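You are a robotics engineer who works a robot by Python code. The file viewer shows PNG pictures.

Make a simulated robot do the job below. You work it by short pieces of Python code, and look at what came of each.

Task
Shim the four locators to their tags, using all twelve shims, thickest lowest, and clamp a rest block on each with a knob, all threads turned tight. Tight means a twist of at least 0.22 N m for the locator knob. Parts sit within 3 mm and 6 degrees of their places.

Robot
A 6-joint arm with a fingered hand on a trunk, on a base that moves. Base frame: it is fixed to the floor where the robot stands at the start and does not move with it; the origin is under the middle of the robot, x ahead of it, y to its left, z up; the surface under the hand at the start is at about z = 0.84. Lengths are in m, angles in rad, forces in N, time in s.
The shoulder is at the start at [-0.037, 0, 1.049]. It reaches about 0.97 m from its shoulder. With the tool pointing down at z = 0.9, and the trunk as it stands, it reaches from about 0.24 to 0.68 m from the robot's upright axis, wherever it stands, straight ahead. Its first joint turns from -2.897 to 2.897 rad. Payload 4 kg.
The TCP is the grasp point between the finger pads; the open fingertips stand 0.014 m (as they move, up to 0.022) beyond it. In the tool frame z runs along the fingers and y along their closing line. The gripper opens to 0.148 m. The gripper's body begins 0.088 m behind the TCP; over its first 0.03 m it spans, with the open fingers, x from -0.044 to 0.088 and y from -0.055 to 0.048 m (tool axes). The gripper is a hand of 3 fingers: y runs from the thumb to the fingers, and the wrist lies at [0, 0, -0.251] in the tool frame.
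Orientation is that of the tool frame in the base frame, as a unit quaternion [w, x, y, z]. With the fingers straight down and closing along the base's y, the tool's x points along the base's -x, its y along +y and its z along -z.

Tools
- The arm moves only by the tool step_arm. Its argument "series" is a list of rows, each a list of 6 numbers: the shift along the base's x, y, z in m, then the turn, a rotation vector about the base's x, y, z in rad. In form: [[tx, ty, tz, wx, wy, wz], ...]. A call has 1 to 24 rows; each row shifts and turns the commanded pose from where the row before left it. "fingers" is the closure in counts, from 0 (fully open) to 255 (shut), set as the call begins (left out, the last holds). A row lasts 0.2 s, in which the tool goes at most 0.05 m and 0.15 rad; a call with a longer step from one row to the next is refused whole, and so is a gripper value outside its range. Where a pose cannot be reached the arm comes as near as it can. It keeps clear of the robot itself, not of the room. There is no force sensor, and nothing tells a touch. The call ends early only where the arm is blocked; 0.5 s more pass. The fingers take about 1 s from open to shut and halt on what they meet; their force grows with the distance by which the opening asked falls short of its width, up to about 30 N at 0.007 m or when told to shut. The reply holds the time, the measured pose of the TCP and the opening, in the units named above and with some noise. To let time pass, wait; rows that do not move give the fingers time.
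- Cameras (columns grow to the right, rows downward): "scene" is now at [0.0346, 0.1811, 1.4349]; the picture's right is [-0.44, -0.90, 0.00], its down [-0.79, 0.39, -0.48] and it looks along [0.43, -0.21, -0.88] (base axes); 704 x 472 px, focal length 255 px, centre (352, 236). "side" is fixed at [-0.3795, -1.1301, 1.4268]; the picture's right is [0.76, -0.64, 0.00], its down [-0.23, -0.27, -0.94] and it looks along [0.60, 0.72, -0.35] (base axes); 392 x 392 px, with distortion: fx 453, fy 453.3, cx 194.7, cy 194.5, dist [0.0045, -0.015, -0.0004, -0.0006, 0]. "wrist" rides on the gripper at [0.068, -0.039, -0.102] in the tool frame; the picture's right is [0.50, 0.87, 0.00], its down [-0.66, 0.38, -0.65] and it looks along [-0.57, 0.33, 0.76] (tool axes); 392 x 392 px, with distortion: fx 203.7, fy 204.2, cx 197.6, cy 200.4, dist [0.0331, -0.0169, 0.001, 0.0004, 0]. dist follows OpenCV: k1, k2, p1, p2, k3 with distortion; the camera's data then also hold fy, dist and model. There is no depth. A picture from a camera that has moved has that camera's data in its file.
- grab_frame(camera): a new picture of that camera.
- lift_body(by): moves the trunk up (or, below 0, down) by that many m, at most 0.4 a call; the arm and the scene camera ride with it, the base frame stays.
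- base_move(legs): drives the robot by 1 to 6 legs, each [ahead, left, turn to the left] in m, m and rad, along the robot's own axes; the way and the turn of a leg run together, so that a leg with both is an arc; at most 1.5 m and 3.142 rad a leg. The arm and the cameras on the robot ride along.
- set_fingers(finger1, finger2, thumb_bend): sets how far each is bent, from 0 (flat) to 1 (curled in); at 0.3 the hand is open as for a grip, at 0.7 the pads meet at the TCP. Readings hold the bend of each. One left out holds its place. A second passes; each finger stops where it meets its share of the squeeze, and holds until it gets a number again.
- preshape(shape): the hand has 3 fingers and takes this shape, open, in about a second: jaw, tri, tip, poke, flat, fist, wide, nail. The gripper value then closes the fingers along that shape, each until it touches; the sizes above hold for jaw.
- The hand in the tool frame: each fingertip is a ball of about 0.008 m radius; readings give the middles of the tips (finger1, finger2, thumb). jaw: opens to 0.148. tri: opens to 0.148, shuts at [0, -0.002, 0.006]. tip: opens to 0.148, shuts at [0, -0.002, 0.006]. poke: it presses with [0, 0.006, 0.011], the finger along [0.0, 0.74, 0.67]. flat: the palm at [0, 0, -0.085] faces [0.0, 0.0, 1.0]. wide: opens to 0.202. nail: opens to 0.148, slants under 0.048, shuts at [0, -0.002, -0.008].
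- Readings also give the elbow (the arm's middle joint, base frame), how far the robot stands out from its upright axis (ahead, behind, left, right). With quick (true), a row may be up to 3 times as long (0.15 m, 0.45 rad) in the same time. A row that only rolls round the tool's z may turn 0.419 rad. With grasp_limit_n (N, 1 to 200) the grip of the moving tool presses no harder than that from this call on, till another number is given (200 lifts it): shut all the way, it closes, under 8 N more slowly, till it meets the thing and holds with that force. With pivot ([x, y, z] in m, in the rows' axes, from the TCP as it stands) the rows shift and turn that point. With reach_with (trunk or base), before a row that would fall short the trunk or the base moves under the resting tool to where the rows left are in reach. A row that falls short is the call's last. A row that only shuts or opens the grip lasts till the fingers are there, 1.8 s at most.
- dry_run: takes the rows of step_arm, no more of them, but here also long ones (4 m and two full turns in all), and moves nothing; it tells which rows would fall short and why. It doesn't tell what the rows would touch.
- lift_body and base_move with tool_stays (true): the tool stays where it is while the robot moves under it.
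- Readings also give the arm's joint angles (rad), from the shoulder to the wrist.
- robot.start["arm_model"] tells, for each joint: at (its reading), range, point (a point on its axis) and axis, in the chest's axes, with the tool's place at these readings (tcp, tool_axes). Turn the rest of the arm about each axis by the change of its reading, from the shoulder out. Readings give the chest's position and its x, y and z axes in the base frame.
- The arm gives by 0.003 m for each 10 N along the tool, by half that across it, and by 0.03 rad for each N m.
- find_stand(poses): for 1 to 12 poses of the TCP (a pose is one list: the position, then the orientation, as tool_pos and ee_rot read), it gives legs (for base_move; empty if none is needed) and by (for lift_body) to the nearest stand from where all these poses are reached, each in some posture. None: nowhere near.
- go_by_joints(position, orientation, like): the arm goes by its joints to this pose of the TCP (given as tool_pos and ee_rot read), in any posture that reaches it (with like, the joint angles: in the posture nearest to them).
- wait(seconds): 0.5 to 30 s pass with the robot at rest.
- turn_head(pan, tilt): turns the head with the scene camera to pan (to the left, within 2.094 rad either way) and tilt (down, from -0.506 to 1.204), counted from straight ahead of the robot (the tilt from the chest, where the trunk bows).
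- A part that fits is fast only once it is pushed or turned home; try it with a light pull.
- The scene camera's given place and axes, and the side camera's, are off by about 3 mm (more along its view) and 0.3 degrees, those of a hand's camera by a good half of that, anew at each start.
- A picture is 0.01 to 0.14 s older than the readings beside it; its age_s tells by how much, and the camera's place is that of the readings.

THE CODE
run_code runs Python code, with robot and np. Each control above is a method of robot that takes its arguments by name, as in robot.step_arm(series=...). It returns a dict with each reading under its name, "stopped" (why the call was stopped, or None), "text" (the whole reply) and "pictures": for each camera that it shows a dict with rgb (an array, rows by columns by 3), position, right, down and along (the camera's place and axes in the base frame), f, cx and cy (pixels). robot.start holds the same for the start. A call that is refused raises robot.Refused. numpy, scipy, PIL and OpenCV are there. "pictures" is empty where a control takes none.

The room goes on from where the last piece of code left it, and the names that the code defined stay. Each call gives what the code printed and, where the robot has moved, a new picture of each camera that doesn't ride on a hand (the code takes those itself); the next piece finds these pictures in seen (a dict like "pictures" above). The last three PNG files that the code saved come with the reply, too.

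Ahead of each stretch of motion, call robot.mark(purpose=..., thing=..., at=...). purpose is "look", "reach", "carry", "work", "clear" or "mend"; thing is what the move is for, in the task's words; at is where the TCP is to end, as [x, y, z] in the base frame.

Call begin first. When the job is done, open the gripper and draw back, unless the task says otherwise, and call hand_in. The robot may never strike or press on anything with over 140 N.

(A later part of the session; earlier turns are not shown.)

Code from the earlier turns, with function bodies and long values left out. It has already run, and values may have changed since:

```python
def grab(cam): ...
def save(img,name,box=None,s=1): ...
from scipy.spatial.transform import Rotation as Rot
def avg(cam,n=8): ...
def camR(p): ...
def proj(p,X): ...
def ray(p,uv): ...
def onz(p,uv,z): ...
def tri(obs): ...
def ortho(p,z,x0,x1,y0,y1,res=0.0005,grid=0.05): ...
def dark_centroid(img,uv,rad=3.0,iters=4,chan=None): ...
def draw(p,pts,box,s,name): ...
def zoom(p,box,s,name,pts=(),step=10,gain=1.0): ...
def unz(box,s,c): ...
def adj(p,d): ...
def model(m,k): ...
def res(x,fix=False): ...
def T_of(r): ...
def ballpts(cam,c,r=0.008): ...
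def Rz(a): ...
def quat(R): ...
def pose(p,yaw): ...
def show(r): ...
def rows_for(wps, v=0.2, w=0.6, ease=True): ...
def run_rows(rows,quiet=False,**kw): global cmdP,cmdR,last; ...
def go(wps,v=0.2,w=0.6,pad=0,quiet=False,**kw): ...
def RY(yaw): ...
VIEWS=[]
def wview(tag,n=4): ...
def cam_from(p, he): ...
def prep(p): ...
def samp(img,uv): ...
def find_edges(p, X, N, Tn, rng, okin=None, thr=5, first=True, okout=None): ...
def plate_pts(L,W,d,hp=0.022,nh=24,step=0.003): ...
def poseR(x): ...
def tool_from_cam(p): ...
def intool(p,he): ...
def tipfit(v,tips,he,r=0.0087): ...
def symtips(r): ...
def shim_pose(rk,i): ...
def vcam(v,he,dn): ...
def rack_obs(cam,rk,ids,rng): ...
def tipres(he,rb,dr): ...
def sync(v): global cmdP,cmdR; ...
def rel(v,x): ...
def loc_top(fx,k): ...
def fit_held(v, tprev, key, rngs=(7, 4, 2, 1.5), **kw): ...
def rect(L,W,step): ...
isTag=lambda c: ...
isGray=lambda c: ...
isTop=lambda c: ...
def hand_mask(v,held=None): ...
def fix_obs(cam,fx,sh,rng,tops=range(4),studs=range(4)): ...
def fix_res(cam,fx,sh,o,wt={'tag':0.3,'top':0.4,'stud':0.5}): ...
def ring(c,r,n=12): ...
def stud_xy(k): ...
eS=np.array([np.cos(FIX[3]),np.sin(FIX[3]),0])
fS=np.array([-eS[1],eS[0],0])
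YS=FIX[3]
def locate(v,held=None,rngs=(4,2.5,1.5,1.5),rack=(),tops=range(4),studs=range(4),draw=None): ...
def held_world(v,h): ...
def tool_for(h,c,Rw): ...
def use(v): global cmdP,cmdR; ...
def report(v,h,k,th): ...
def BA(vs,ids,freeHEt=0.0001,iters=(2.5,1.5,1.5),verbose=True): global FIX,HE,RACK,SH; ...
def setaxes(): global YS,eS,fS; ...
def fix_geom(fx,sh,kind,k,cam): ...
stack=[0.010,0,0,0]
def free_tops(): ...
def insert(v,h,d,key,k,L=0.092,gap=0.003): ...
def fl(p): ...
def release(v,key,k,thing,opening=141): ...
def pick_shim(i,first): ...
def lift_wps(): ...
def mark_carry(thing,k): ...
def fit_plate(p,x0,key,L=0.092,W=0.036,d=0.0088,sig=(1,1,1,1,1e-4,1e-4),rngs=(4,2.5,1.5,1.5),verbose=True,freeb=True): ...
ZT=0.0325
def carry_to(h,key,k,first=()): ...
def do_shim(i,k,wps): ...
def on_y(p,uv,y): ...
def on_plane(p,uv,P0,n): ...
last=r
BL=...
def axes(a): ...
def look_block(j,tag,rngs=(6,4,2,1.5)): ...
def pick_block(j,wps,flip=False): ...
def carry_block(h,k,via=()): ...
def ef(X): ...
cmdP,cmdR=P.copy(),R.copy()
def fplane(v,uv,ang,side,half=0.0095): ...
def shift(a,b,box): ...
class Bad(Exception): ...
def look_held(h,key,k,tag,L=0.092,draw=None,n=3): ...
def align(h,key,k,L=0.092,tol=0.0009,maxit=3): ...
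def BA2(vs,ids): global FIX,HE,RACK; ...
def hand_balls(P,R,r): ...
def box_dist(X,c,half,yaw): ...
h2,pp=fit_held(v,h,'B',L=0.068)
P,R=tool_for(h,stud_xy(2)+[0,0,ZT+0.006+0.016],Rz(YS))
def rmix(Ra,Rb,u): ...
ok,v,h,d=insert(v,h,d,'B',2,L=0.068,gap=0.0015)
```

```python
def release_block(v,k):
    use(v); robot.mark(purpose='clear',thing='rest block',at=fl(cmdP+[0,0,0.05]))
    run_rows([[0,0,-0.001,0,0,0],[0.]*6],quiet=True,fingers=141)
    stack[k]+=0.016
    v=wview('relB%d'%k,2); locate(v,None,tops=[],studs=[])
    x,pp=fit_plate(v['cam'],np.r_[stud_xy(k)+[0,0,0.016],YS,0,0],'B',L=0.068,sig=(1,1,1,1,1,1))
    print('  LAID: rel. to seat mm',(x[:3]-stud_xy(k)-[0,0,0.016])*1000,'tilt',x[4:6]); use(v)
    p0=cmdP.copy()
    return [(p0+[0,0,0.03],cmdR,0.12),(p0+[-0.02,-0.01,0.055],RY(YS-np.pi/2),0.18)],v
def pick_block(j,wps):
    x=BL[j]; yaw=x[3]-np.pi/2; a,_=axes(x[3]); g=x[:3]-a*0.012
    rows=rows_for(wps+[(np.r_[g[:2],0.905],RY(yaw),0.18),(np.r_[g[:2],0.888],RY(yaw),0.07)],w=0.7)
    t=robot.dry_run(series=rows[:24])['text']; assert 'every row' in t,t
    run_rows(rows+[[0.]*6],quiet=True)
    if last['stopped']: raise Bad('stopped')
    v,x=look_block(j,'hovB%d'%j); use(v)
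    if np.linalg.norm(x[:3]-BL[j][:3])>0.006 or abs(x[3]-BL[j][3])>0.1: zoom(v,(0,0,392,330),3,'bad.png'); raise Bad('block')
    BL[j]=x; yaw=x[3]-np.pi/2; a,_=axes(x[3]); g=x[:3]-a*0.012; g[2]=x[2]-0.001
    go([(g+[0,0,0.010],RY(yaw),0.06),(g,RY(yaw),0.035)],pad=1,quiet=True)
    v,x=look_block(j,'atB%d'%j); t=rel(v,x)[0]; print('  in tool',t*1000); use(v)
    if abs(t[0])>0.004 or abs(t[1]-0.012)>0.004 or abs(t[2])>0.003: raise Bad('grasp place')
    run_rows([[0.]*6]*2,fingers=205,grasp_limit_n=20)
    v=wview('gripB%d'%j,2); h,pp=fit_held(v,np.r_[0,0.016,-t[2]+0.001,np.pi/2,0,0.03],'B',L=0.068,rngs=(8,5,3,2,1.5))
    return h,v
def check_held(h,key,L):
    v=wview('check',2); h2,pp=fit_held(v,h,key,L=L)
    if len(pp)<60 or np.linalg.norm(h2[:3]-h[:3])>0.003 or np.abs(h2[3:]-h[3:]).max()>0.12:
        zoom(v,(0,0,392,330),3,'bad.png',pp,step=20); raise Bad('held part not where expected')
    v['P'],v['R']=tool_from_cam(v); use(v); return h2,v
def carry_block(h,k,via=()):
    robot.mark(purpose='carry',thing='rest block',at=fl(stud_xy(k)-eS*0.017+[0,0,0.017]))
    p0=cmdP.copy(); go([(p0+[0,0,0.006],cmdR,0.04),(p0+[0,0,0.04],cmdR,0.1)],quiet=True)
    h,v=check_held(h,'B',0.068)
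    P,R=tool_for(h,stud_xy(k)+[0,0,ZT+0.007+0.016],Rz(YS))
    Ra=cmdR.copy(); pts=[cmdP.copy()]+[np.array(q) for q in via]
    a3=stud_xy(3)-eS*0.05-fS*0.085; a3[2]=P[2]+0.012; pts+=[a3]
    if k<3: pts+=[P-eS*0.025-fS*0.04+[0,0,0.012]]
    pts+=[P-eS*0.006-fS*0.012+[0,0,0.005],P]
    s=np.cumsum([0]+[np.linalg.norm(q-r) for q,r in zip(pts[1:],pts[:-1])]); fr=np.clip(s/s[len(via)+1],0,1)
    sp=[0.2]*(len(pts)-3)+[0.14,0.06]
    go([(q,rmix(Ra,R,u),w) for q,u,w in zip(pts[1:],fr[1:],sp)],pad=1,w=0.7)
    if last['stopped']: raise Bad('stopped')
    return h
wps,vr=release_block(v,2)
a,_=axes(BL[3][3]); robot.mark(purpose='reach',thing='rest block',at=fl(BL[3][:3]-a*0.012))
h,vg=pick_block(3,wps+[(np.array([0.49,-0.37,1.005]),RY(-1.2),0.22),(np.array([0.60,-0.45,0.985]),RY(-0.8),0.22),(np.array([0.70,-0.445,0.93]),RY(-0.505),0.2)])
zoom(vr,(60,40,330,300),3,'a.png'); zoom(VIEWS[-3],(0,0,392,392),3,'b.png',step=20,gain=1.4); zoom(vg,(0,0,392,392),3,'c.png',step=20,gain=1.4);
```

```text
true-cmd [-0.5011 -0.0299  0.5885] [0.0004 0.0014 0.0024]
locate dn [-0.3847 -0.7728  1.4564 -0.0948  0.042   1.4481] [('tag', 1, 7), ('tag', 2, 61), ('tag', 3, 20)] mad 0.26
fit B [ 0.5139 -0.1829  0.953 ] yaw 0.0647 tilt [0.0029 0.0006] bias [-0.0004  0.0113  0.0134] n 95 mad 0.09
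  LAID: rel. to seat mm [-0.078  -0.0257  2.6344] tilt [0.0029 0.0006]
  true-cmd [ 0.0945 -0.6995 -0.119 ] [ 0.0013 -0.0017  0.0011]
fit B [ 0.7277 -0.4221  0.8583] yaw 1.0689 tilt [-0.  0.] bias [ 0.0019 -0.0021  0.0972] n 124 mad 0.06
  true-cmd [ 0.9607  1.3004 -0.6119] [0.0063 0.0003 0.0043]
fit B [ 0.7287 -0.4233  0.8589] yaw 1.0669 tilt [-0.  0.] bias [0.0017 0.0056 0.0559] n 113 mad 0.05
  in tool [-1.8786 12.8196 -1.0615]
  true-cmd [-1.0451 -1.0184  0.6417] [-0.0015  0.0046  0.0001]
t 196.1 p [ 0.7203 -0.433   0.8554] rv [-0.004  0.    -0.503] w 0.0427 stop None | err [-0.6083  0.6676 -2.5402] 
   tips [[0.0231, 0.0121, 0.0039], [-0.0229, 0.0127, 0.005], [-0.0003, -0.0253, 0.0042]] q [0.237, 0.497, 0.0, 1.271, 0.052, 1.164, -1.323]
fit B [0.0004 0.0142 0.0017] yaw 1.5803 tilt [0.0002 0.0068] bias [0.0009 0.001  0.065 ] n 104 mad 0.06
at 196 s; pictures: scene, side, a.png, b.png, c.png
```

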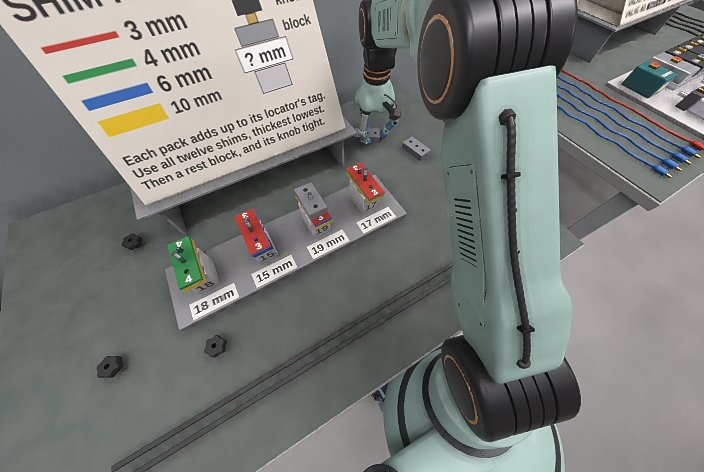

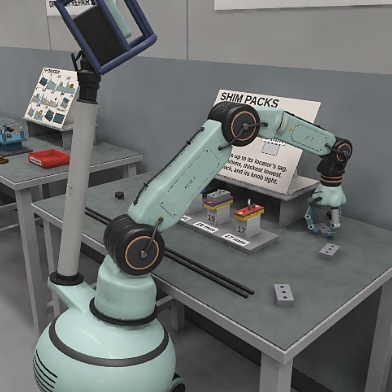

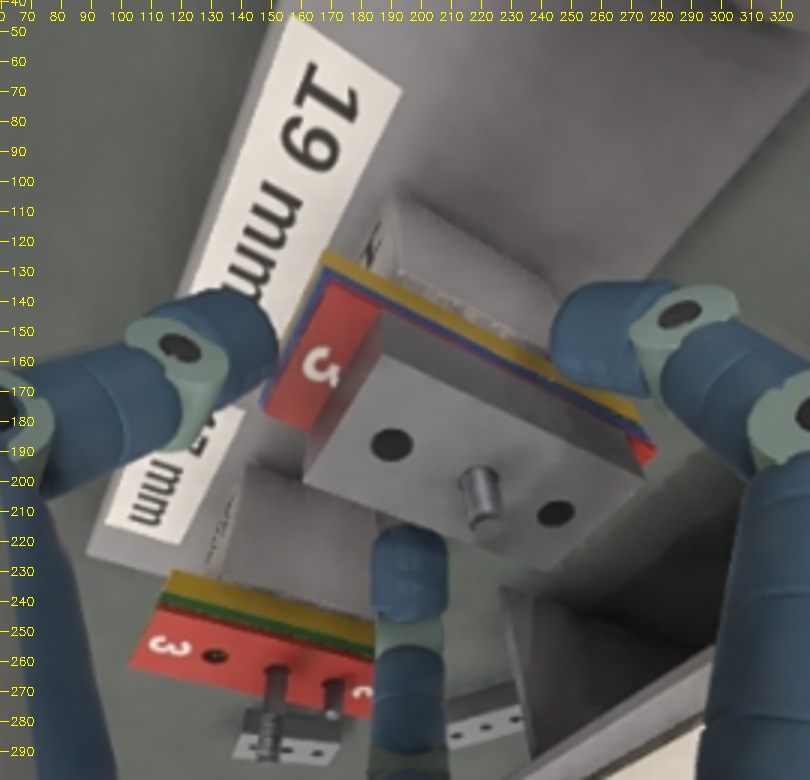

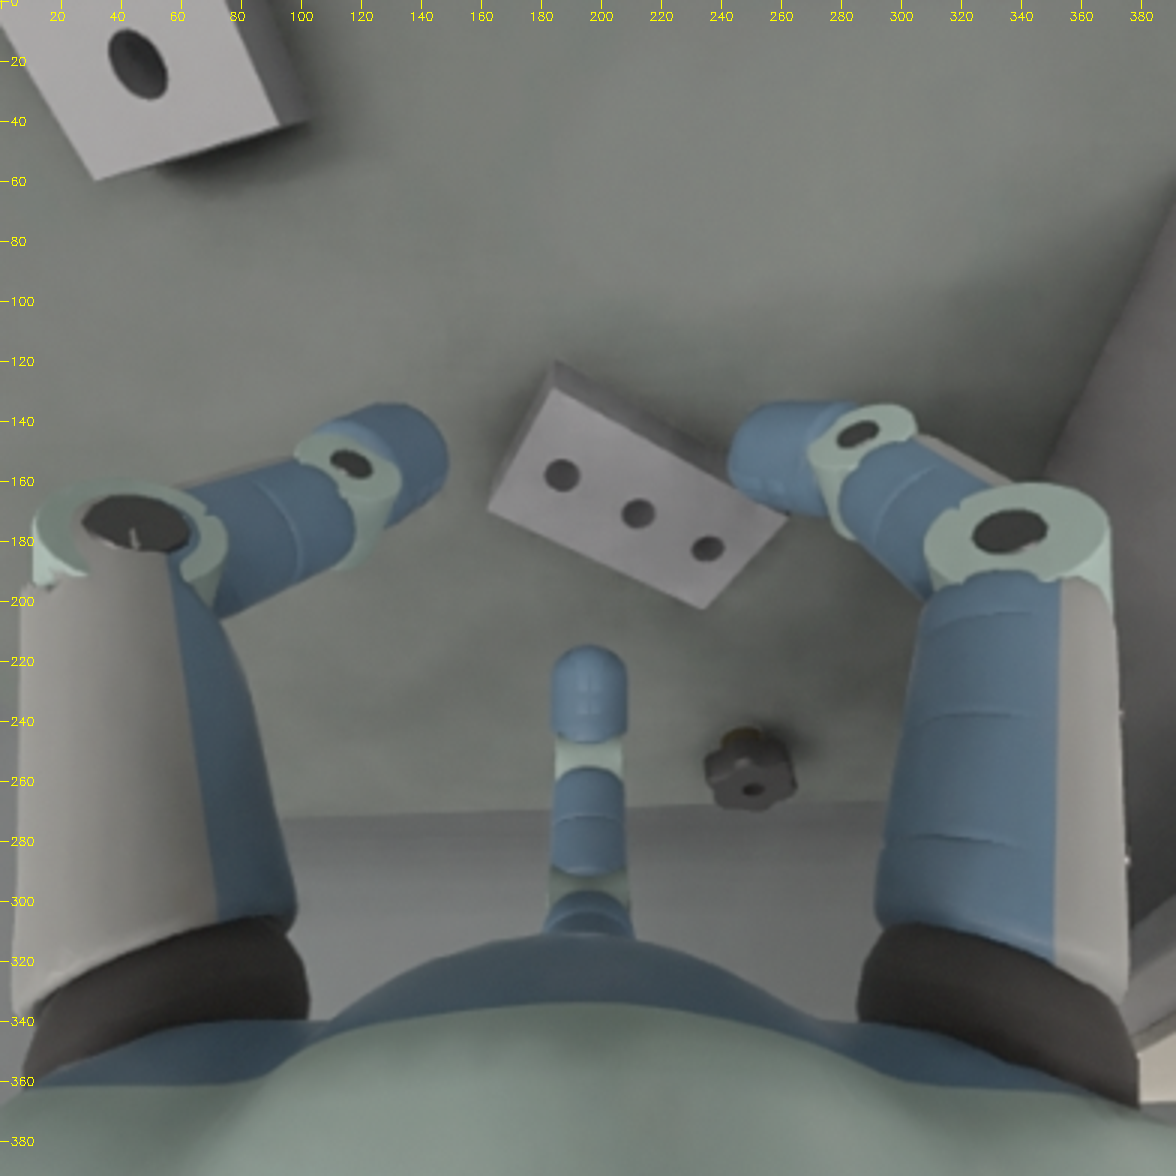

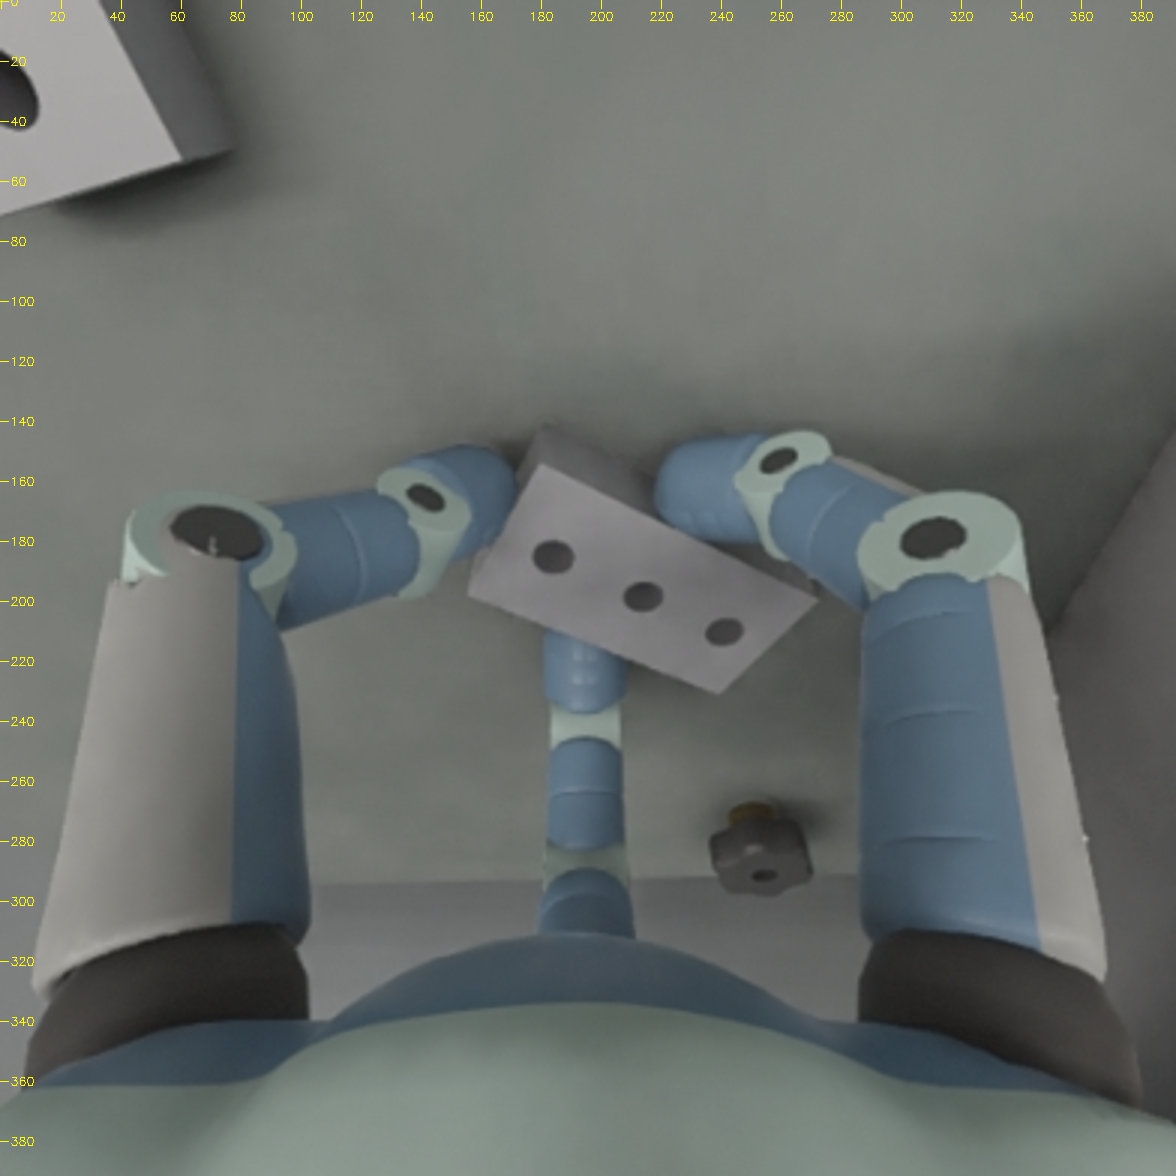

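```python
HB=0.018
def thk(key): return HB if key=='B' else key*0.001
def look_held(h,key,k,tag,L=0.092,draw=None,n=3):
    th=thk(key)
    v=wview(tag,n); h2,pp=fit_held(v,h,key,L=L)
    if len(pp)<60 or np.linalg.norm(h2[:3]-h[:3])>0.004 or np.abs(h2[3:]-h[3:]).max()>0.12:
        zoom(v,(0,0,392,330),3,'bad.png',pp,step=20); raise Bad('held part not where expected')
    h=h2
    locate(v,(h,L,th),tops=[],studs=[],draw=draw)
    if sum(int(o[2].sum()) for o in v['F'])<35 or np.abs(v['dn'][:3]).max()>0.005: raise Bad('fixture not found')
    d,e=report(v,h,k,th); v['h']=h
    return v,h,d,e
def align(h,key,k,L=0.092,tol=0.0009,maxit=3):
    th=thk(key)
    v,h,d,e=look_held(h,key,k,'hov%d'%k,L)
    for it in range(maxit):
        lat=np.hypot(d@eS,d@fS)
        if lat>0.009 or np.abs(e).max()>0.12: raise Bad('offset too large')
        if lat<tol and abs(e[2])<0.02 and d[2]<ZT+0.008 and np.hypot(*e[:2])<0.03: break
        use(v)
        Rw=Rz(YS) if np.hypot(*e[:2])>0.02 else Rot.from_rotvec([e[0],e[1],0]).as_matrix()@Rz(YS)
        keep=min(0.28,0.0006/max(lat,1e-6))
        P,R=tool_for(h,stud_xy(k)+[d[0]*keep,d[1]*keep,ZT+0.0025]+Rw[:,2]*th,Rw)
        go([(P,R,0.03)],pad=1,quiet=True)
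        if last['stopped']: raise Bad('stopped')
        v,h,d,e=look_held(h,key,k,'hov%d'%k,L)
    if np.hypot(d@eS,d@fS)>0.0012: raise Bad('not aligned')
    return v,h,d,e
def release_block(v,k):
    use(v); robot.mark(purpose='clear',thing='rest block',at=fl(cmdP+[0,0,0.05]))
    run_rows([[0.]*6]*2,quiet=True,fingers=141)
    v=wview('relB%d'%k,2); locate(v,None,tops=[],studs=[])
    x,pp=fit_plate(v['cam'],np.r_[stud_xy(k)+[0,0,HB],YS,0,0],'B',L=0.068,sig=(1,1,1,1,1,1))
    print('  LAID: rel. to seat mm',(x[:3]-stud_xy(k)-[0,0,HB])*1000,'tilt',x[4:6]); use(v)
    p0=cmdP.copy()
    return [(p0+[0,0,0.03],cmdR,0.12),(p0+[-0.02,-0.01,0.055],RY(YS-np.pi/2),0.18)],v
def carry_block(h,k,via=()):
    robot.mark(purpose='carry',thing='rest block',at=fl(stud_xy(k)-eS*0.017+[0,0,0.018]))
    p0=cmdP.copy(); go([(p0+[0,0,0.006],cmdR,0.04),(p0+[0,0,0.04],cmdR,0.1)],quiet=True)
    h,v=check_held(h,'B',0.068)
    P,R=tool_for(h,stud_xy(k)+[0,0,ZT+0.007+HB],Rz(YS))
    Ra=cmdR.copy(); pts=[cmdP.copy()]+[np.array(q) for q in via]
    a3=stud_xy(3)-eS*0.05-fS*0.085; a3[2]=P[2]+0.012; pts+=[a3]
    if k<3: pts+=[P-eS*0.025-fS*0.04+[0,0,0.012]]
    pts+=[P-eS*0.006-fS*0.012+[0,0,0.005],P]
    s=np.cumsum([0]+[np.linalg.norm(q-r) for q,r in zip(pts[1:],pts[:-1])]); fr=np.clip(s/s[len(via)+1],0,1)
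    sp=[0.2]*(len(pts)-3)+[0.14,0.06]
    go([(q,rmix(Ra,R,u),w) for q,u,w in zip(pts[1:],fr[1:],sp)],pad=1,w=0.7)
    if last['stopped']: raise Bad('stopped')
    return h
far_views=[w for w in VIEWS[-3:]]
h=carry_block(h,3,via=[(0.68,-0.455,0.935),(0.59,-0.45,0.985)])
v,h,d,e=align(h,'B',3,L=0.068)
ok,v,h,d=insert(v,h,d,'B',3,L=0.068,gap=0.0012); print(ok)
zoom(v,(0,0,392,330),3,'a.png');
```

```text
fit B [0.     0.015  0.0015] yaw 1.5910 tilt [-0.0046  0.0243] bias [0.0019 0.0012 0.0477] n 125 mad 0.06
  true-cmd [0.4823 0.9022 0.8603] [-0.0015 -0.0008 -0.0006]
t 200.6 p [ 0.506  -0.3044  0.9869] rv [ 0.0265 -0.0199 -1.5282] w 0.0424 stop None | err [-0.8377 -1.1434 -3.1002] 
   tips [[0.0227, 0.013, 0.0053], [-0.0234, 0.0141, 0.005], [0.0001, -0.023, 0.0032]] q [0.012, -0.232, 0.0, 1.948, 0.009, 1.182, -0.059]
fit B [0.0004 0.0163 0.0012] yaw 1.5762 tilt [-0.0029  0.0519] bias [-0.0002  0.0023  0.07  ] n 109 mad 0.06
locate dn [ 0.3241 -0.5817 -0.0932 -0.0442 -0.0654  0.0908] [('tag', 2, 10), ('tag', 3, 62)] mad 0.30
  hole vs stud mm: e 0.52 f -1.31; bottom over pack-top 37.0; rot [ 0.0026  0.024  -0.0176]
  true-cmd [-0.2898 -1.0147 -2.3287] [ 0.002  -0.0038 -0.003 ]
fit B [0.0004 0.0163 0.0012] yaw 1.5798 tilt [-0.0045  0.0383] bias [-0.002   0.001   0.0698] n 117 mad 0.05
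locate dn [ 0.3972  0.6976 -1.2606  0.0546 -0.0574  0.0001] [('tag', 2, 8), ('tag', 3, 63)] mad 0.28
  hole vs stud mm: e 0.06 f -0.34; bottom over pack-top 35.1; rot [-0.0044 -0.0108  0.0019]
  true-cmd [-0.2493  0.123   0.1844] [-0.0036  0.0029 -0.0017]
fit B [0.0003 0.0162 0.0013] yaw 1.5786 tilt [-0.0032  0.0396] bias [-0.0015 -0.0032  0.0725] n 107 mad 0.05
locate dn [-0.1682 -0.8521  0.8522 -0.0535  0.0615  0.0295] [('tag', 2, 8), ('tag', 3, 63)] mad 0.27
  hole vs stud mm: e 0.61 f -0.32; bottom over pack-top 25.3; rot [-0.0024 -0.0084 -0.0006]
  true-cmd [ 0.7106 -0.2663 -0.2685] [ 0.0008  0.001  -0.0013]
fit B [0.0004 0.0163 0.001 ] yaw 1.5820 tilt [-0.0032  0.0403] bias [0.0005 0.0003 0.0408] n 111 mad 0.07
locate dn [-0.7804 -0.108  -0.5599 -0.0246  0.0319 -0.0621] [('tag', 2, 8), ('tag', 3, 63)] mad 0.30
  hole vs stud mm: e -0.23 f 0.32; bottom over pack-top 1.9; rot [-0.0037 -0.0063  0.0038]
  over seat mm 1.9
True
at 203 s; pictures: scene, side, a.png
```

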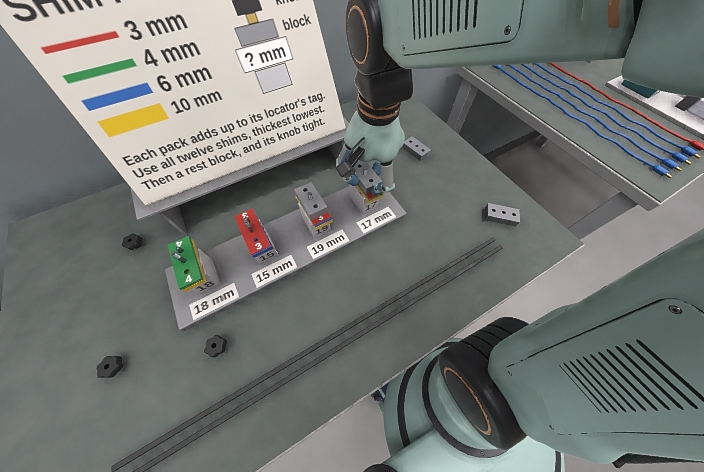

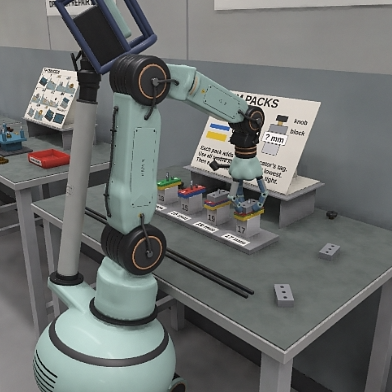

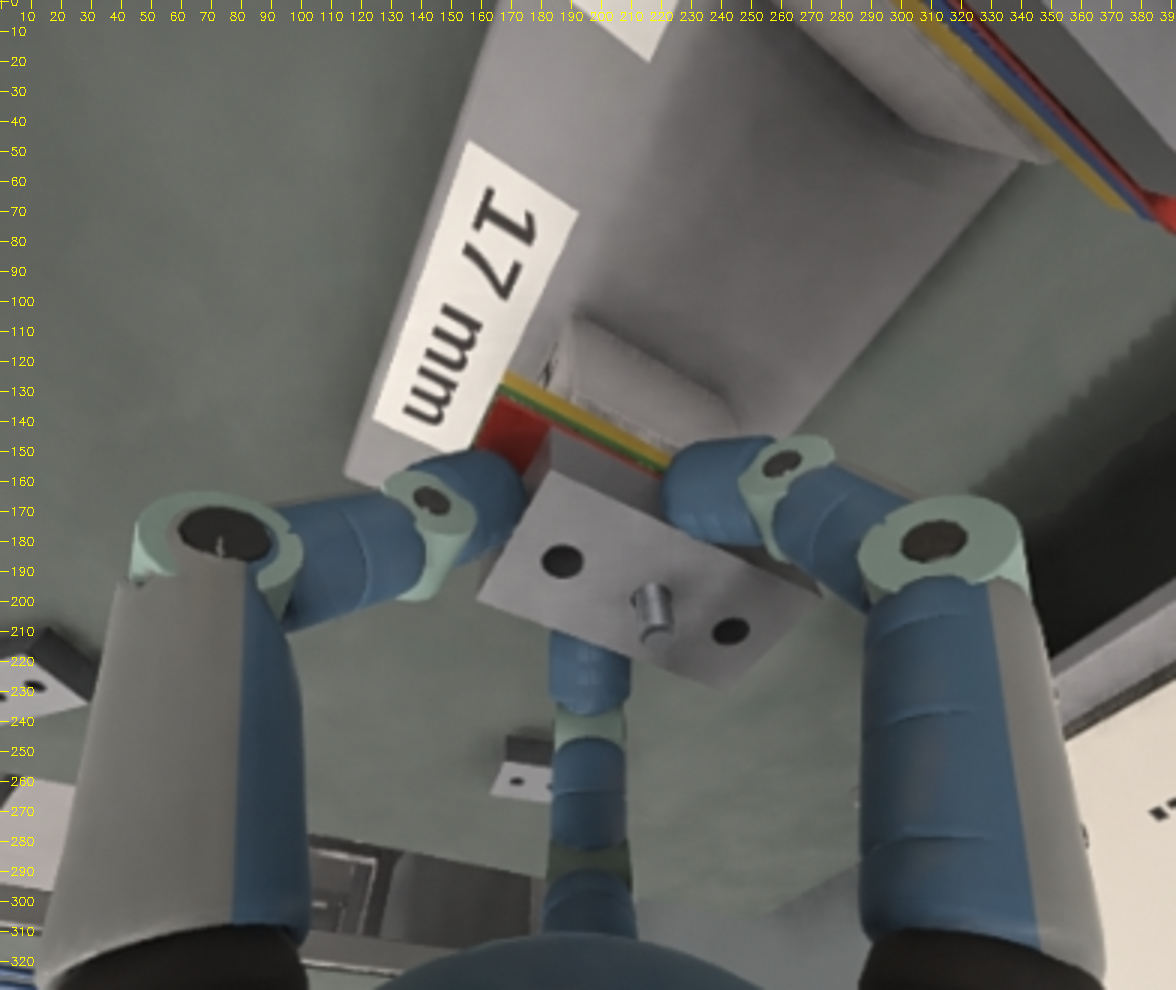

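```python
wps,vr=release_block(v,3)
a,_=axes(BL[2][3]); robot.mark(purpose='reach',thing='rest block',at=fl(BL[2][:3]-a*0.012))
h,vg=pick_block(2,wps+[(np.array([0.53,-0.42,0.995]),RY(-1.4),0.22),(np.array([0.60,-0.505,0.935]),RY(-1.33),0.2)])
h=carry_block(h,1,via=[(0.57,-0.48,0.95)])
v,h,d,e=align(h,'B',1,L=0.068)
ok,v,h,d=insert(v,h,d,'B',1,L=0.068,gap=0.0012); print(ok)
zoom(vr,(60,40,330,300),3,'a.png'); zoom(v,(0,0,392,330),3,'b.png');
```

```text
true-cmd [-0.6735  0.541   0.918 ] [-0.0011  0.0014  0.0004]
locate dn [-0.2512 -0.3228 -1.1805 -0.0593  0.0576 -0.0564] [('tag', 2, 8), ('tag', 3, 54)] mad 0.25
fit B [ 0.5212 -0.3023  0.9524] yaw 0.0627 tilt [ 0.0013 -0.0003] bias [0.0037 0.0004 0.043 ] n 93 mad 0.08
  LAID: rel. to seat mm [-0.5843  0.3289  0.0387] tilt [ 0.0013 -0.0003]
  true-cmd [-0.4119  0.2936  0.2799] [ 0.0009 -0.0034  0.0004]
fit B [ 0.6247 -0.5154  0.8574] yaw 0.2400 tilt [0. 0.] bias [ 0.0072 -0.0058  0.1089] n 122 mad 0.06
  true-cmd [-0.9656  0.0371 -0.8189] [-0.0028  0.0015  0.0033]
fit B [ 0.6249 -0.515   0.858 ] yaw 0.2401 tilt [0. 0.] bias [0.0044 0.0029 0.0674] n 125 mad 0.06
  in tool [ 0.9577 10.2841 -0.8569]
  true-cmd [ 2.086  -0.2344  0.7479] [-0.0027  0.0023  0.0039]
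t 210.5 p [ 0.6157 -0.5187  0.8564] rv [-0.0043 -0.0022 -1.3298] w 0.0425 stop None | err [ 0.5709 -0.252  -0.7286] 
   tips [[0.0242, 0.0131, 0.0043], [-0.0225, 0.012, 0.0042], [0.0002, -0.025, 0.0044]] q [0.457, 0.314, 0.0, 1.614, 0.108, 1.016, -0.749]
fit B [-0.0007  0.0147  0.0018] yaw 1.5590 tilt [0.0054 0.0221] bias [-0.0012  0.0095  0.0544] n 111 mad 0.05
fit B [-0.0007  0.0155  0.0015] yaw 1.5609 tilt [0.0098 0.0408] bias [ 0.0017 -0.004   0.0863] n 106 mad 0.06
  true-cmd [0.0464 0.8428 1.0656] [-0.0012 -0.0018 -0.0006]
t 215.3 p [ 0.4923 -0.0657  0.9879] rv [ 0.0308 -0.0418 -1.4983] w 0.0408 stop None | err [ 1.3689 -0.7398 -1.7944] 
   tips [[0.0234, 0.0134, 0.0043], [-0.022, 0.0133, 0.0052], [0.0002, -0.0229, 0.0042]] q [-0.705, -0.054, 0.0, 1.789, -0.187, 1.211, 0.681]
fit B [-0.0002  0.0172  0.0007] yaw 1.5630 tilt [0.0122 0.0481] bias [0.0028 0.0009 0.0724] n 105 mad 0.05
locate dn [-0.5243  0.3565 -0.0752  0.0988  0.0537  0.0227] [('tag', 1, 64), ('tag', 2, 16)] mad 0.19
  hole vs stud mm: e 2.49 f -1.23; bottom over pack-top 37.2; rot [ 0.0033  0.0022 -0.0006]
  true-cmd [ 0.8254 -0.7798 -1.7466] [ 0.0015 -0.0052 -0.0027]
fit B [-0.0003  0.0172  0.0008] yaw 1.5631 tilt [0.0114 0.0492] bias [0.0011 0.0082 0.067 ] n 116 mad 0.06
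locate dn [-0.6137 -1.344  -1.2895 -0.0264  0.046   0.0247] [('tag', 0, 7), ('tag', 1, 64), ('tag', 2, 13)] mad 0.27
  hole vs stud mm: e -0.33 f -0.36; bottom over pack-top 34.5; rot [ 0.006   0.0034 -0.0004]
  true-cmd [-0.8923 -0.2775 -0.5954] [ 0.0035  0.0001 -0.0006]
fit B [-0.0003  0.0173  0.0007] yaw 1.5639 tilt [0.0101 0.0496] bias [-0.0032  0.0108  0.0704] n 97 mad 0.06
locate dn [ 0.0236 -0.1831 -0.1069 -0.0418 -0.0142  0.0106] [('tag', 0, 7), ('tag', 1, 65), ('tag', 2, 10)] mad 0.24
  hole vs stud mm: e -0.03 f 0.08; bottom over pack-top 27.1; rot [0.0027 0.0026 0.0001]
  true-cmd [0.0225 0.2903 1.6752] [-0.002  -0.0012 -0.0002]
fit B [-0.0003  0.0172  0.0011] yaw 1.5604 tilt [0.0193 0.0472] bias [0.0003 0.0037 0.0116] n 89 mad 0.07
locate dn [-0.4092  1.673  -1.475   0.0253  0.049   0.0223] [('tag', 0, 7), ('tag', 1, 65)] mad 0.27
  hole vs stud mm: e -0.67 f 0.65; bottom over pack-top 1.6; rot [ 0.0118  0.0003 -0.0045]
  over seat mm 1.6
True
at 219 s; pictures: scene, side, a.png, b.png
```

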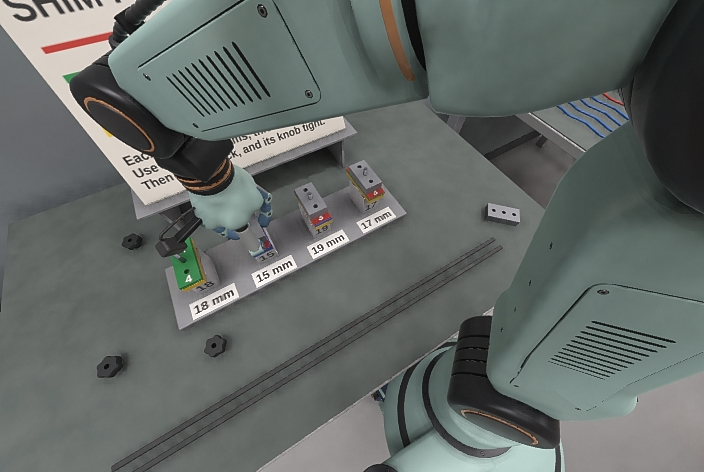

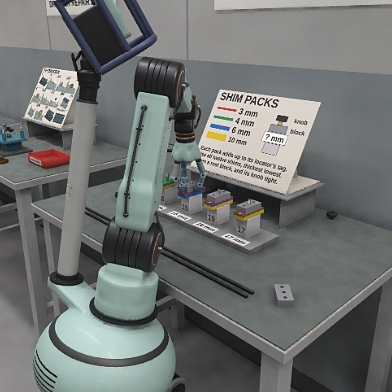

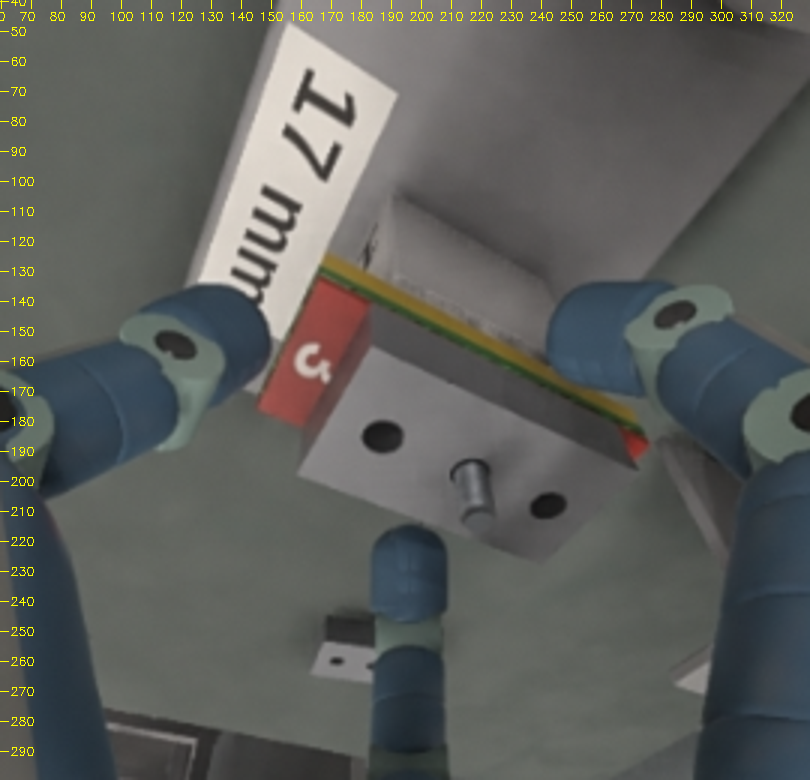

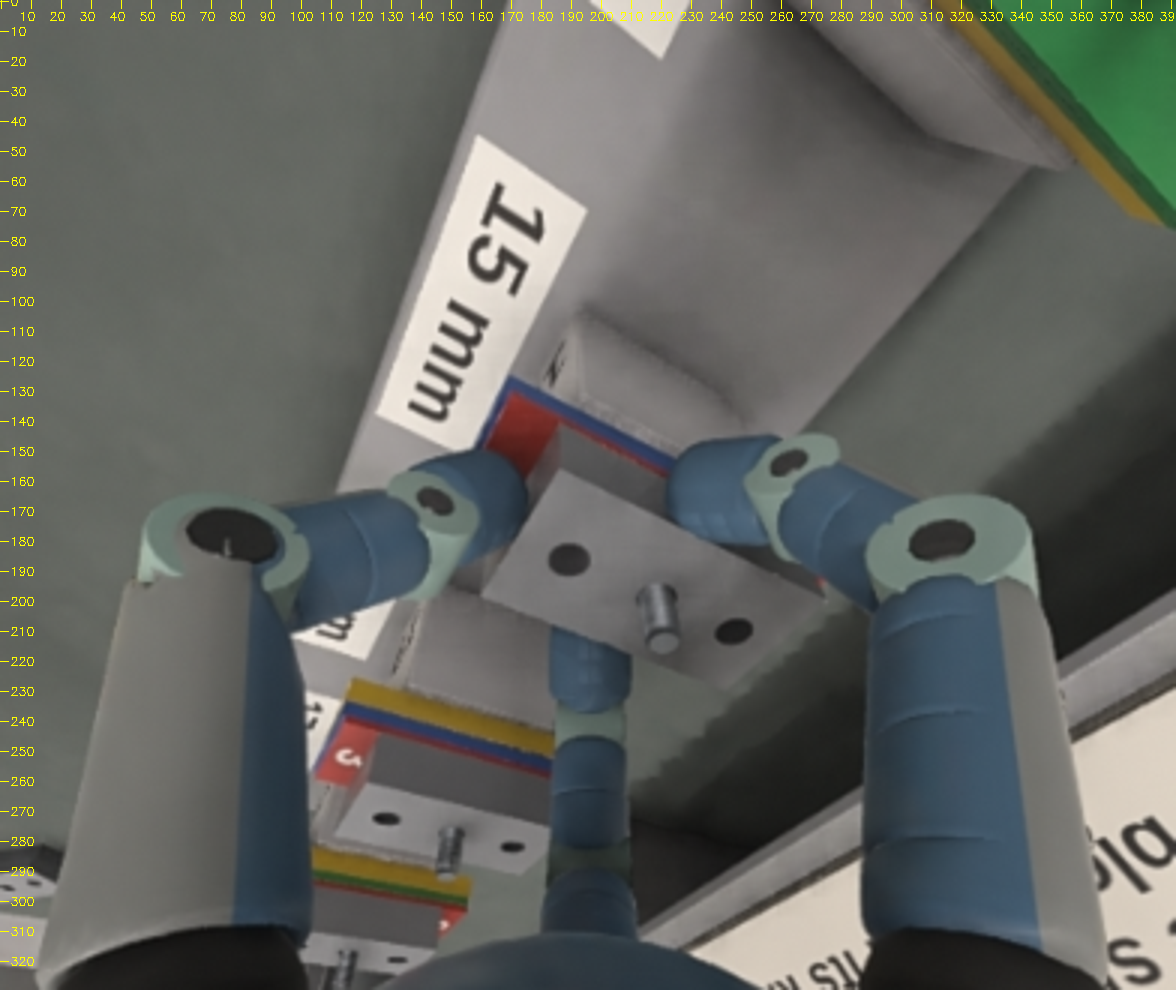

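```python
wps,vr=release_block(v,1)
a,_=axes(BL[0][3]); robot.mark(purpose='reach',thing='rest block',at=fl(BL[0][:3]-a*0.012))
h,vg=pick_block(0,wps+[(np.array([0.43,-0.30,1.0]),RY(-1.15),0.23),(np.array([0.36,-0.54,0.935]),RY(-0.73),0.23)])
def carry_block(h,k,via=()):
    robot.mark(purpose='carry',thing='rest block',at=fl(stud_xy(k)-eS*0.017+[0,0,0.018]))
    p0=cmdP.copy(); go([(p0+[0,0,0.006],cmdR,0.04),(p0+[0,0,0.04],cmdR,0.1)],quiet=True)
    h,v=check_held(h,'B',0.068)
    P,R=tool_for(h,stud_xy(k)+[0,0,ZT+0.007+HB]-eS*0.0015+fS*0.001,Rz(YS))
    Ra=cmdR.copy(); pts=[cmdP.copy()]+[np.array(q) for q in via]
    pts+=[P-eS*0.025-fS*0.04+[0,0,0.012],P-eS*0.006-fS*0.012+[0,0,0.005],P]
    s=np.cumsum([0]+[np.linalg.norm(q-r) for q,r in zip(pts[1:],pts[:-1])]); fr=np.clip(s/s[len(via)+1],0,1)
    sp=[0.2]*(len(pts)-3)+[0.14,0.06]
    go([(q,rmix(Ra,R,u),w) for q,u,w in zip(pts[1:],fr[1:],sp)],pad=1,w=0.7)
    if last['stopped']: raise Bad('stopped')
    return h
h=carry_block(h,0,via=[(0.375,-0.48,0.955),(0.415,-0.33,1.0)])
v,h,d,e=align(h,'B',0,L=0.068)
ok,v,h,d=insert(v,h,d,'B',0,L=0.068,gap=0.0012); print(ok)
zoom(vr,(60,40,330,300),3,'a.png'); zoom(v,(0,0,392,330),3,'b.png');
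```

```text
true-cmd [-0.6918  0.3944  0.0644] [-0.0004 -0.0004 -0.0013]
locate dn [-0.1262 -0.4179  0.9615 -0.0806  0.0439  3.5784] [('tag', 0, 7), ('tag', 1, 55), ('tag', 2, 26)] mad 0.24
fit B [ 0.5057 -0.0627  0.9528] yaw 0.0607 tilt [ 0.0026 -0.0001] bias [0.0033 0.0104 0.0079] n 88 mad 0.09
  LAID: rel. to seat mm [-0.5355  0.4077  0.5079] tilt [ 0.0026 -0.0001]
  true-cmd [0.2491 0.0733 0.4907] [ 0.0013 -0.0008  0.0027]
Traceback (most recent call last):
  File "code69", line 4, in <module>
    h,vg=pick_block(0,wps+[(np.array([0.43,-0.30,1.0]),RY(-1.15),0.23),(np.array([0.36,-0.54,0.935]),RY(-0.73),0.23)])
         ~~~~~~~~~~^^^^^^^^^^^^^^^^^^^^^^^^^^^^^^^^^^^^^^^^^^^^^^^^^^^^^^^^^^^^^^^^^^^^^^^^^^^^^^^^^^^^^^^^^^^^^^^^^^^
  File "code66", line 14, in pick_block
    t=robot.dry_run(series=rows[:24])['text']; assert 'every row' in t,t
                                                      ^^^^^^^^^^^^^^^^
AssertionError: would fall short: row 11, 12, 13, 14, 15 (row 11: the arm would meet the robot's body; short by 0.035 m and 0.052 rad; another posture of the arm reaches the last pose; with reach_with the robot looks for a place from which the rows are in reach)
fingertips at the last pose, as now bent (base frame): [[0.336, -0.544, 0.88], [0.389, -0.592, 0.881], [0.321, -0.615, 0.881]]
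at 220 s; pictures: scene, side
```

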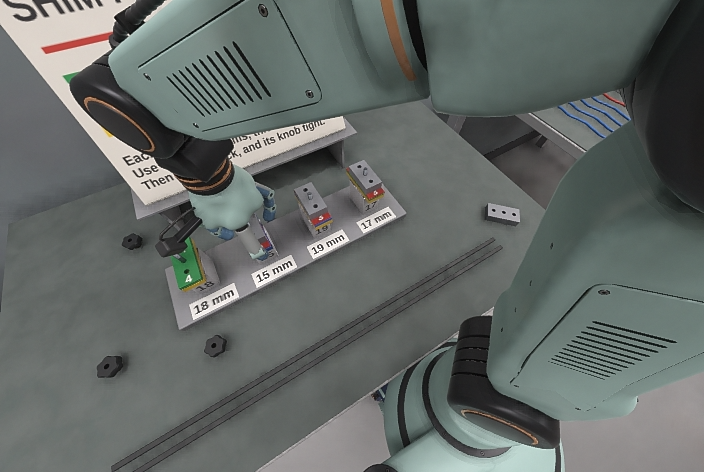

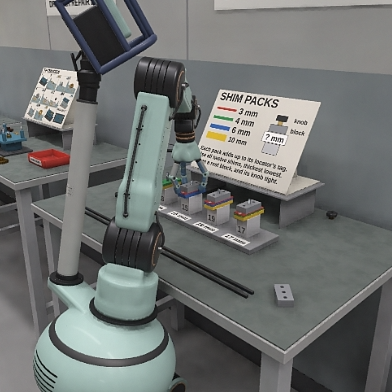

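```python
x=BL[0]; yaw=x[3]-np.pi/2; a,_=axes(x[3]); g=x[:3]-a*0.012; print(g)
wps[1]=(wps[0][0]+[0,-0.02,0.025],wps[1][1],0.18)
for via in ([(0.50,-0.32,1.005),(0.47,-0.48,0.95),(0.38,-0.565,0.915)],[(0.53,-0.34,1.005),(0.50,-0.50,0.94),(0.39,-0.575,0.905)]):
    W=wps+[(np.array(q),RY(y),0.23) for q,y in zip(via,(-1.2,-0.9,yaw))]+[(np.r_[g[:2],0.9],RY(yaw),0.18),(np.r_[g[:2],0.857],RY(yaw),0.2)]
    print(robot.dry_run(series=rows_for(W,w=0.7)[:24])['text'].split('\n')[0])
```

```text
[ 0.3481 -0.5831  0.8574]
every row is in reach
every row is in reach
at 220 s; pictures: scene, side
```

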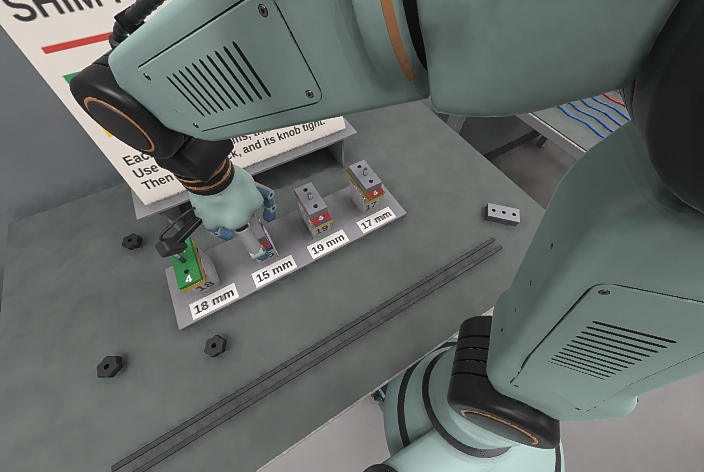

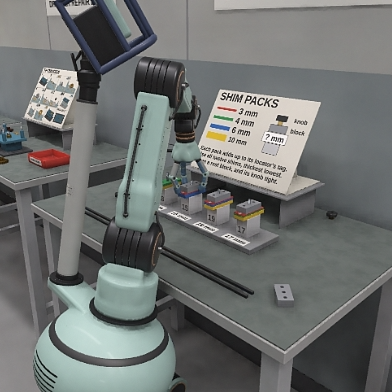

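```python
via=[(0.50,-0.32,1.005),(0.47,-0.48,0.95),(0.38,-0.565,0.915)]
h,vg=pick_block(0,wps+[(np.array(q),RY(y),0.23) for q,y in zip(via,(-1.2,-0.9,yaw))])
def carry_block(h,k,via=()):
    robot.mark(purpose='carry',thing='rest block',at=fl(stud_xy(k)-eS*0.017+[0,0,0.018]))
    p0=cmdP.copy(); go([(p0+[0,0,0.006],cmdR,0.04),(p0+[0.005,0,0.04],cmdR,0.1)],quiet=True)
    h,v=check_held(h,'B',0.068)
    P,R=tool_for(h,stud_xy(k)+[0,0,ZT+0.007+HB]-eS*0.0015+fS*0.001,Rz(YS))
    Ra=cmdR.copy(); pts=[cmdP.copy()]+[np.array(q) for q in via]
    pts+=[P-eS*0.01-fS*0.04+[0,0,0.012],P-eS*0.004-fS*0.012+[0,0,0.005],P]
    s=np.cumsum([0]+[np.linalg.norm(q-r) for q,r in zip(pts[1:],pts[:-1])]); fr=np.clip(s/s[len(via)+1],0,1)
    sp=[0.2]*(len(pts)-3)+[0.14,0.06]
    rows=rows_for([(q,rmix(Ra,R,u),w) for q,u,w in zip(pts[1:],fr[1:],sp)],w=0.7)
    t=robot.dry_run(series=rows[:24])['text']; assert 'every row' in t,t
    run_rows(rows+[[0.]*6])
    if last['stopped']: raise Bad('stopped')
    return h
h=carry_block(h,0,via=[(0.40,-0.555,0.92),(0.47,-0.48,0.96),(0.49,-0.36,1.007)])
v,h,d,e=align(h,'B',0,L=0.068)
ok,v,h,d=insert(v,h,d,'B',0,L=0.068,gap=0.0012); print(ok)
zoom(vr,(60,40,330,300),3,'a.png'); zoom(v,(0,0,392,330),3,'b.png');
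```

```text
fit B [ 0.3584 -0.5735  0.8587] yaw 0.8462 tilt [-0.  0.] bias [ 0.0132 -0.0028  0.0812] n 125 mad 0.06
  true-cmd [ 2.1018 -1.2698  1.2638] [-0.0045  0.0001 -0.0017]
fit B [ 0.3585 -0.5734  0.8587] yaw 0.8461 tilt [-0.  0.] bias [0.0059 0.0015 0.0695] n 125 mad 0.05
  in tool [-1.3942 12.5069 -1.8799]
  true-cmd [-1.2113  0.649  -0.7811] [-0.0045 -0.0001  0.0014]
t 226.4 p [ 0.3479 -0.5804  0.8547] rv [-0.0061 -0.002  -0.7257] w 0.0361 stop None | err [-1.3     1.4228 -2.1805] 
   tips [[0.0213, 0.0127, 0.0048], [-0.0236, 0.0117, 0.0054], [0.0008, -0.0226, 0.0046]] q [1.002, -0.016, 0.0, 2.227, 0.248, 0.824, -2.009]
fit B [0.0005 0.0173 0.003 ] yaw 1.5797 tilt [0.0084 0.0079] bias [0.0022 0.0119 0.0766] n 136 mad 0.06
fit B [0.0004 0.0184 0.0023] yaw 1.5814 tilt [0.005  0.0355] bias [0.0029 0.0012 0.0695] n 126 mad 0.06
  true-cmd [-0.9738  1.5352 -0.4028] [ 0.0067  0.0065 -0.0007]
t 232.1 p [0.478  0.0561 0.9856] rv [ 0.0221 -0.0353 -1.5154] w 0.0344 stop None | err [-0.5471 -0.8516 -3.2656] 
   tips [[0.0221, 0.0131, 0.005], [-0.0229, 0.0136, 0.0066], [-0.0004, -0.0194, 0.0049]] q [-0.932, 0.169, 0.0, 1.538, -0.216, 1.293, 0.92]
fit B [0.0007 0.0203 0.0015] yaw 1.5836 tilt [0.0043 0.0516] bias [0.0065 0.002  0.0853] n 101 mad 0.06
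locate dn [ 1.5416 -0.1706  0.0422 -0.0812 -0.0164  0.1349] [('tag', 0, 62), ('tag', 1, 13)] mad 0.26
  hole vs stud mm: e 0.03 f 0.41; bottom over pack-top 36.5; rot [-0.0061  0.0157  0.0035]
  true-cmd [-0.029  -0.2402 -2.2579] [-0.0042 -0.0003  0.0014]
fit B [0.0006 0.0203 0.0015] yaw 1.5852 tilt [0.005  0.0542] bias [0.0045 0.0017 0.1009] n 111 mad 0.06
locate dn [ 0.2663  0.8214 -0.6331  0.0627 -0.061   0.1423] [('tag', 0, 63), ('tag', 1, 10)] mad 0.20
  hole vs stud mm: e 0.82 f -0.42; bottom over pack-top 26.0; rot [-0.006   0.0199  0.0056]
  true-cmd [ 0.9034 -0.6314  0.4658] [-0.0003  0.0016  0.0005]
fit B [0.0006 0.0199 0.0017] yaw 1.5840 tilt [0.0092 0.0443] bias [ 0.0049 -0.0039  0.0391] n 73 mad 0.06
locate dn [ 0.8365 -1.027   0.2899 -0.035  -0.0342 -0.0174] [('tag', 0, 63)] mad 0.26
  hole vs stud mm: e 0.48 f 0.35; bottom over pack-top 2.0; rot [-0.0019  0.0112 -0.0025]
  over seat mm 2.0
True
at 234 s; pictures: scene, side, a.png, b.png
```

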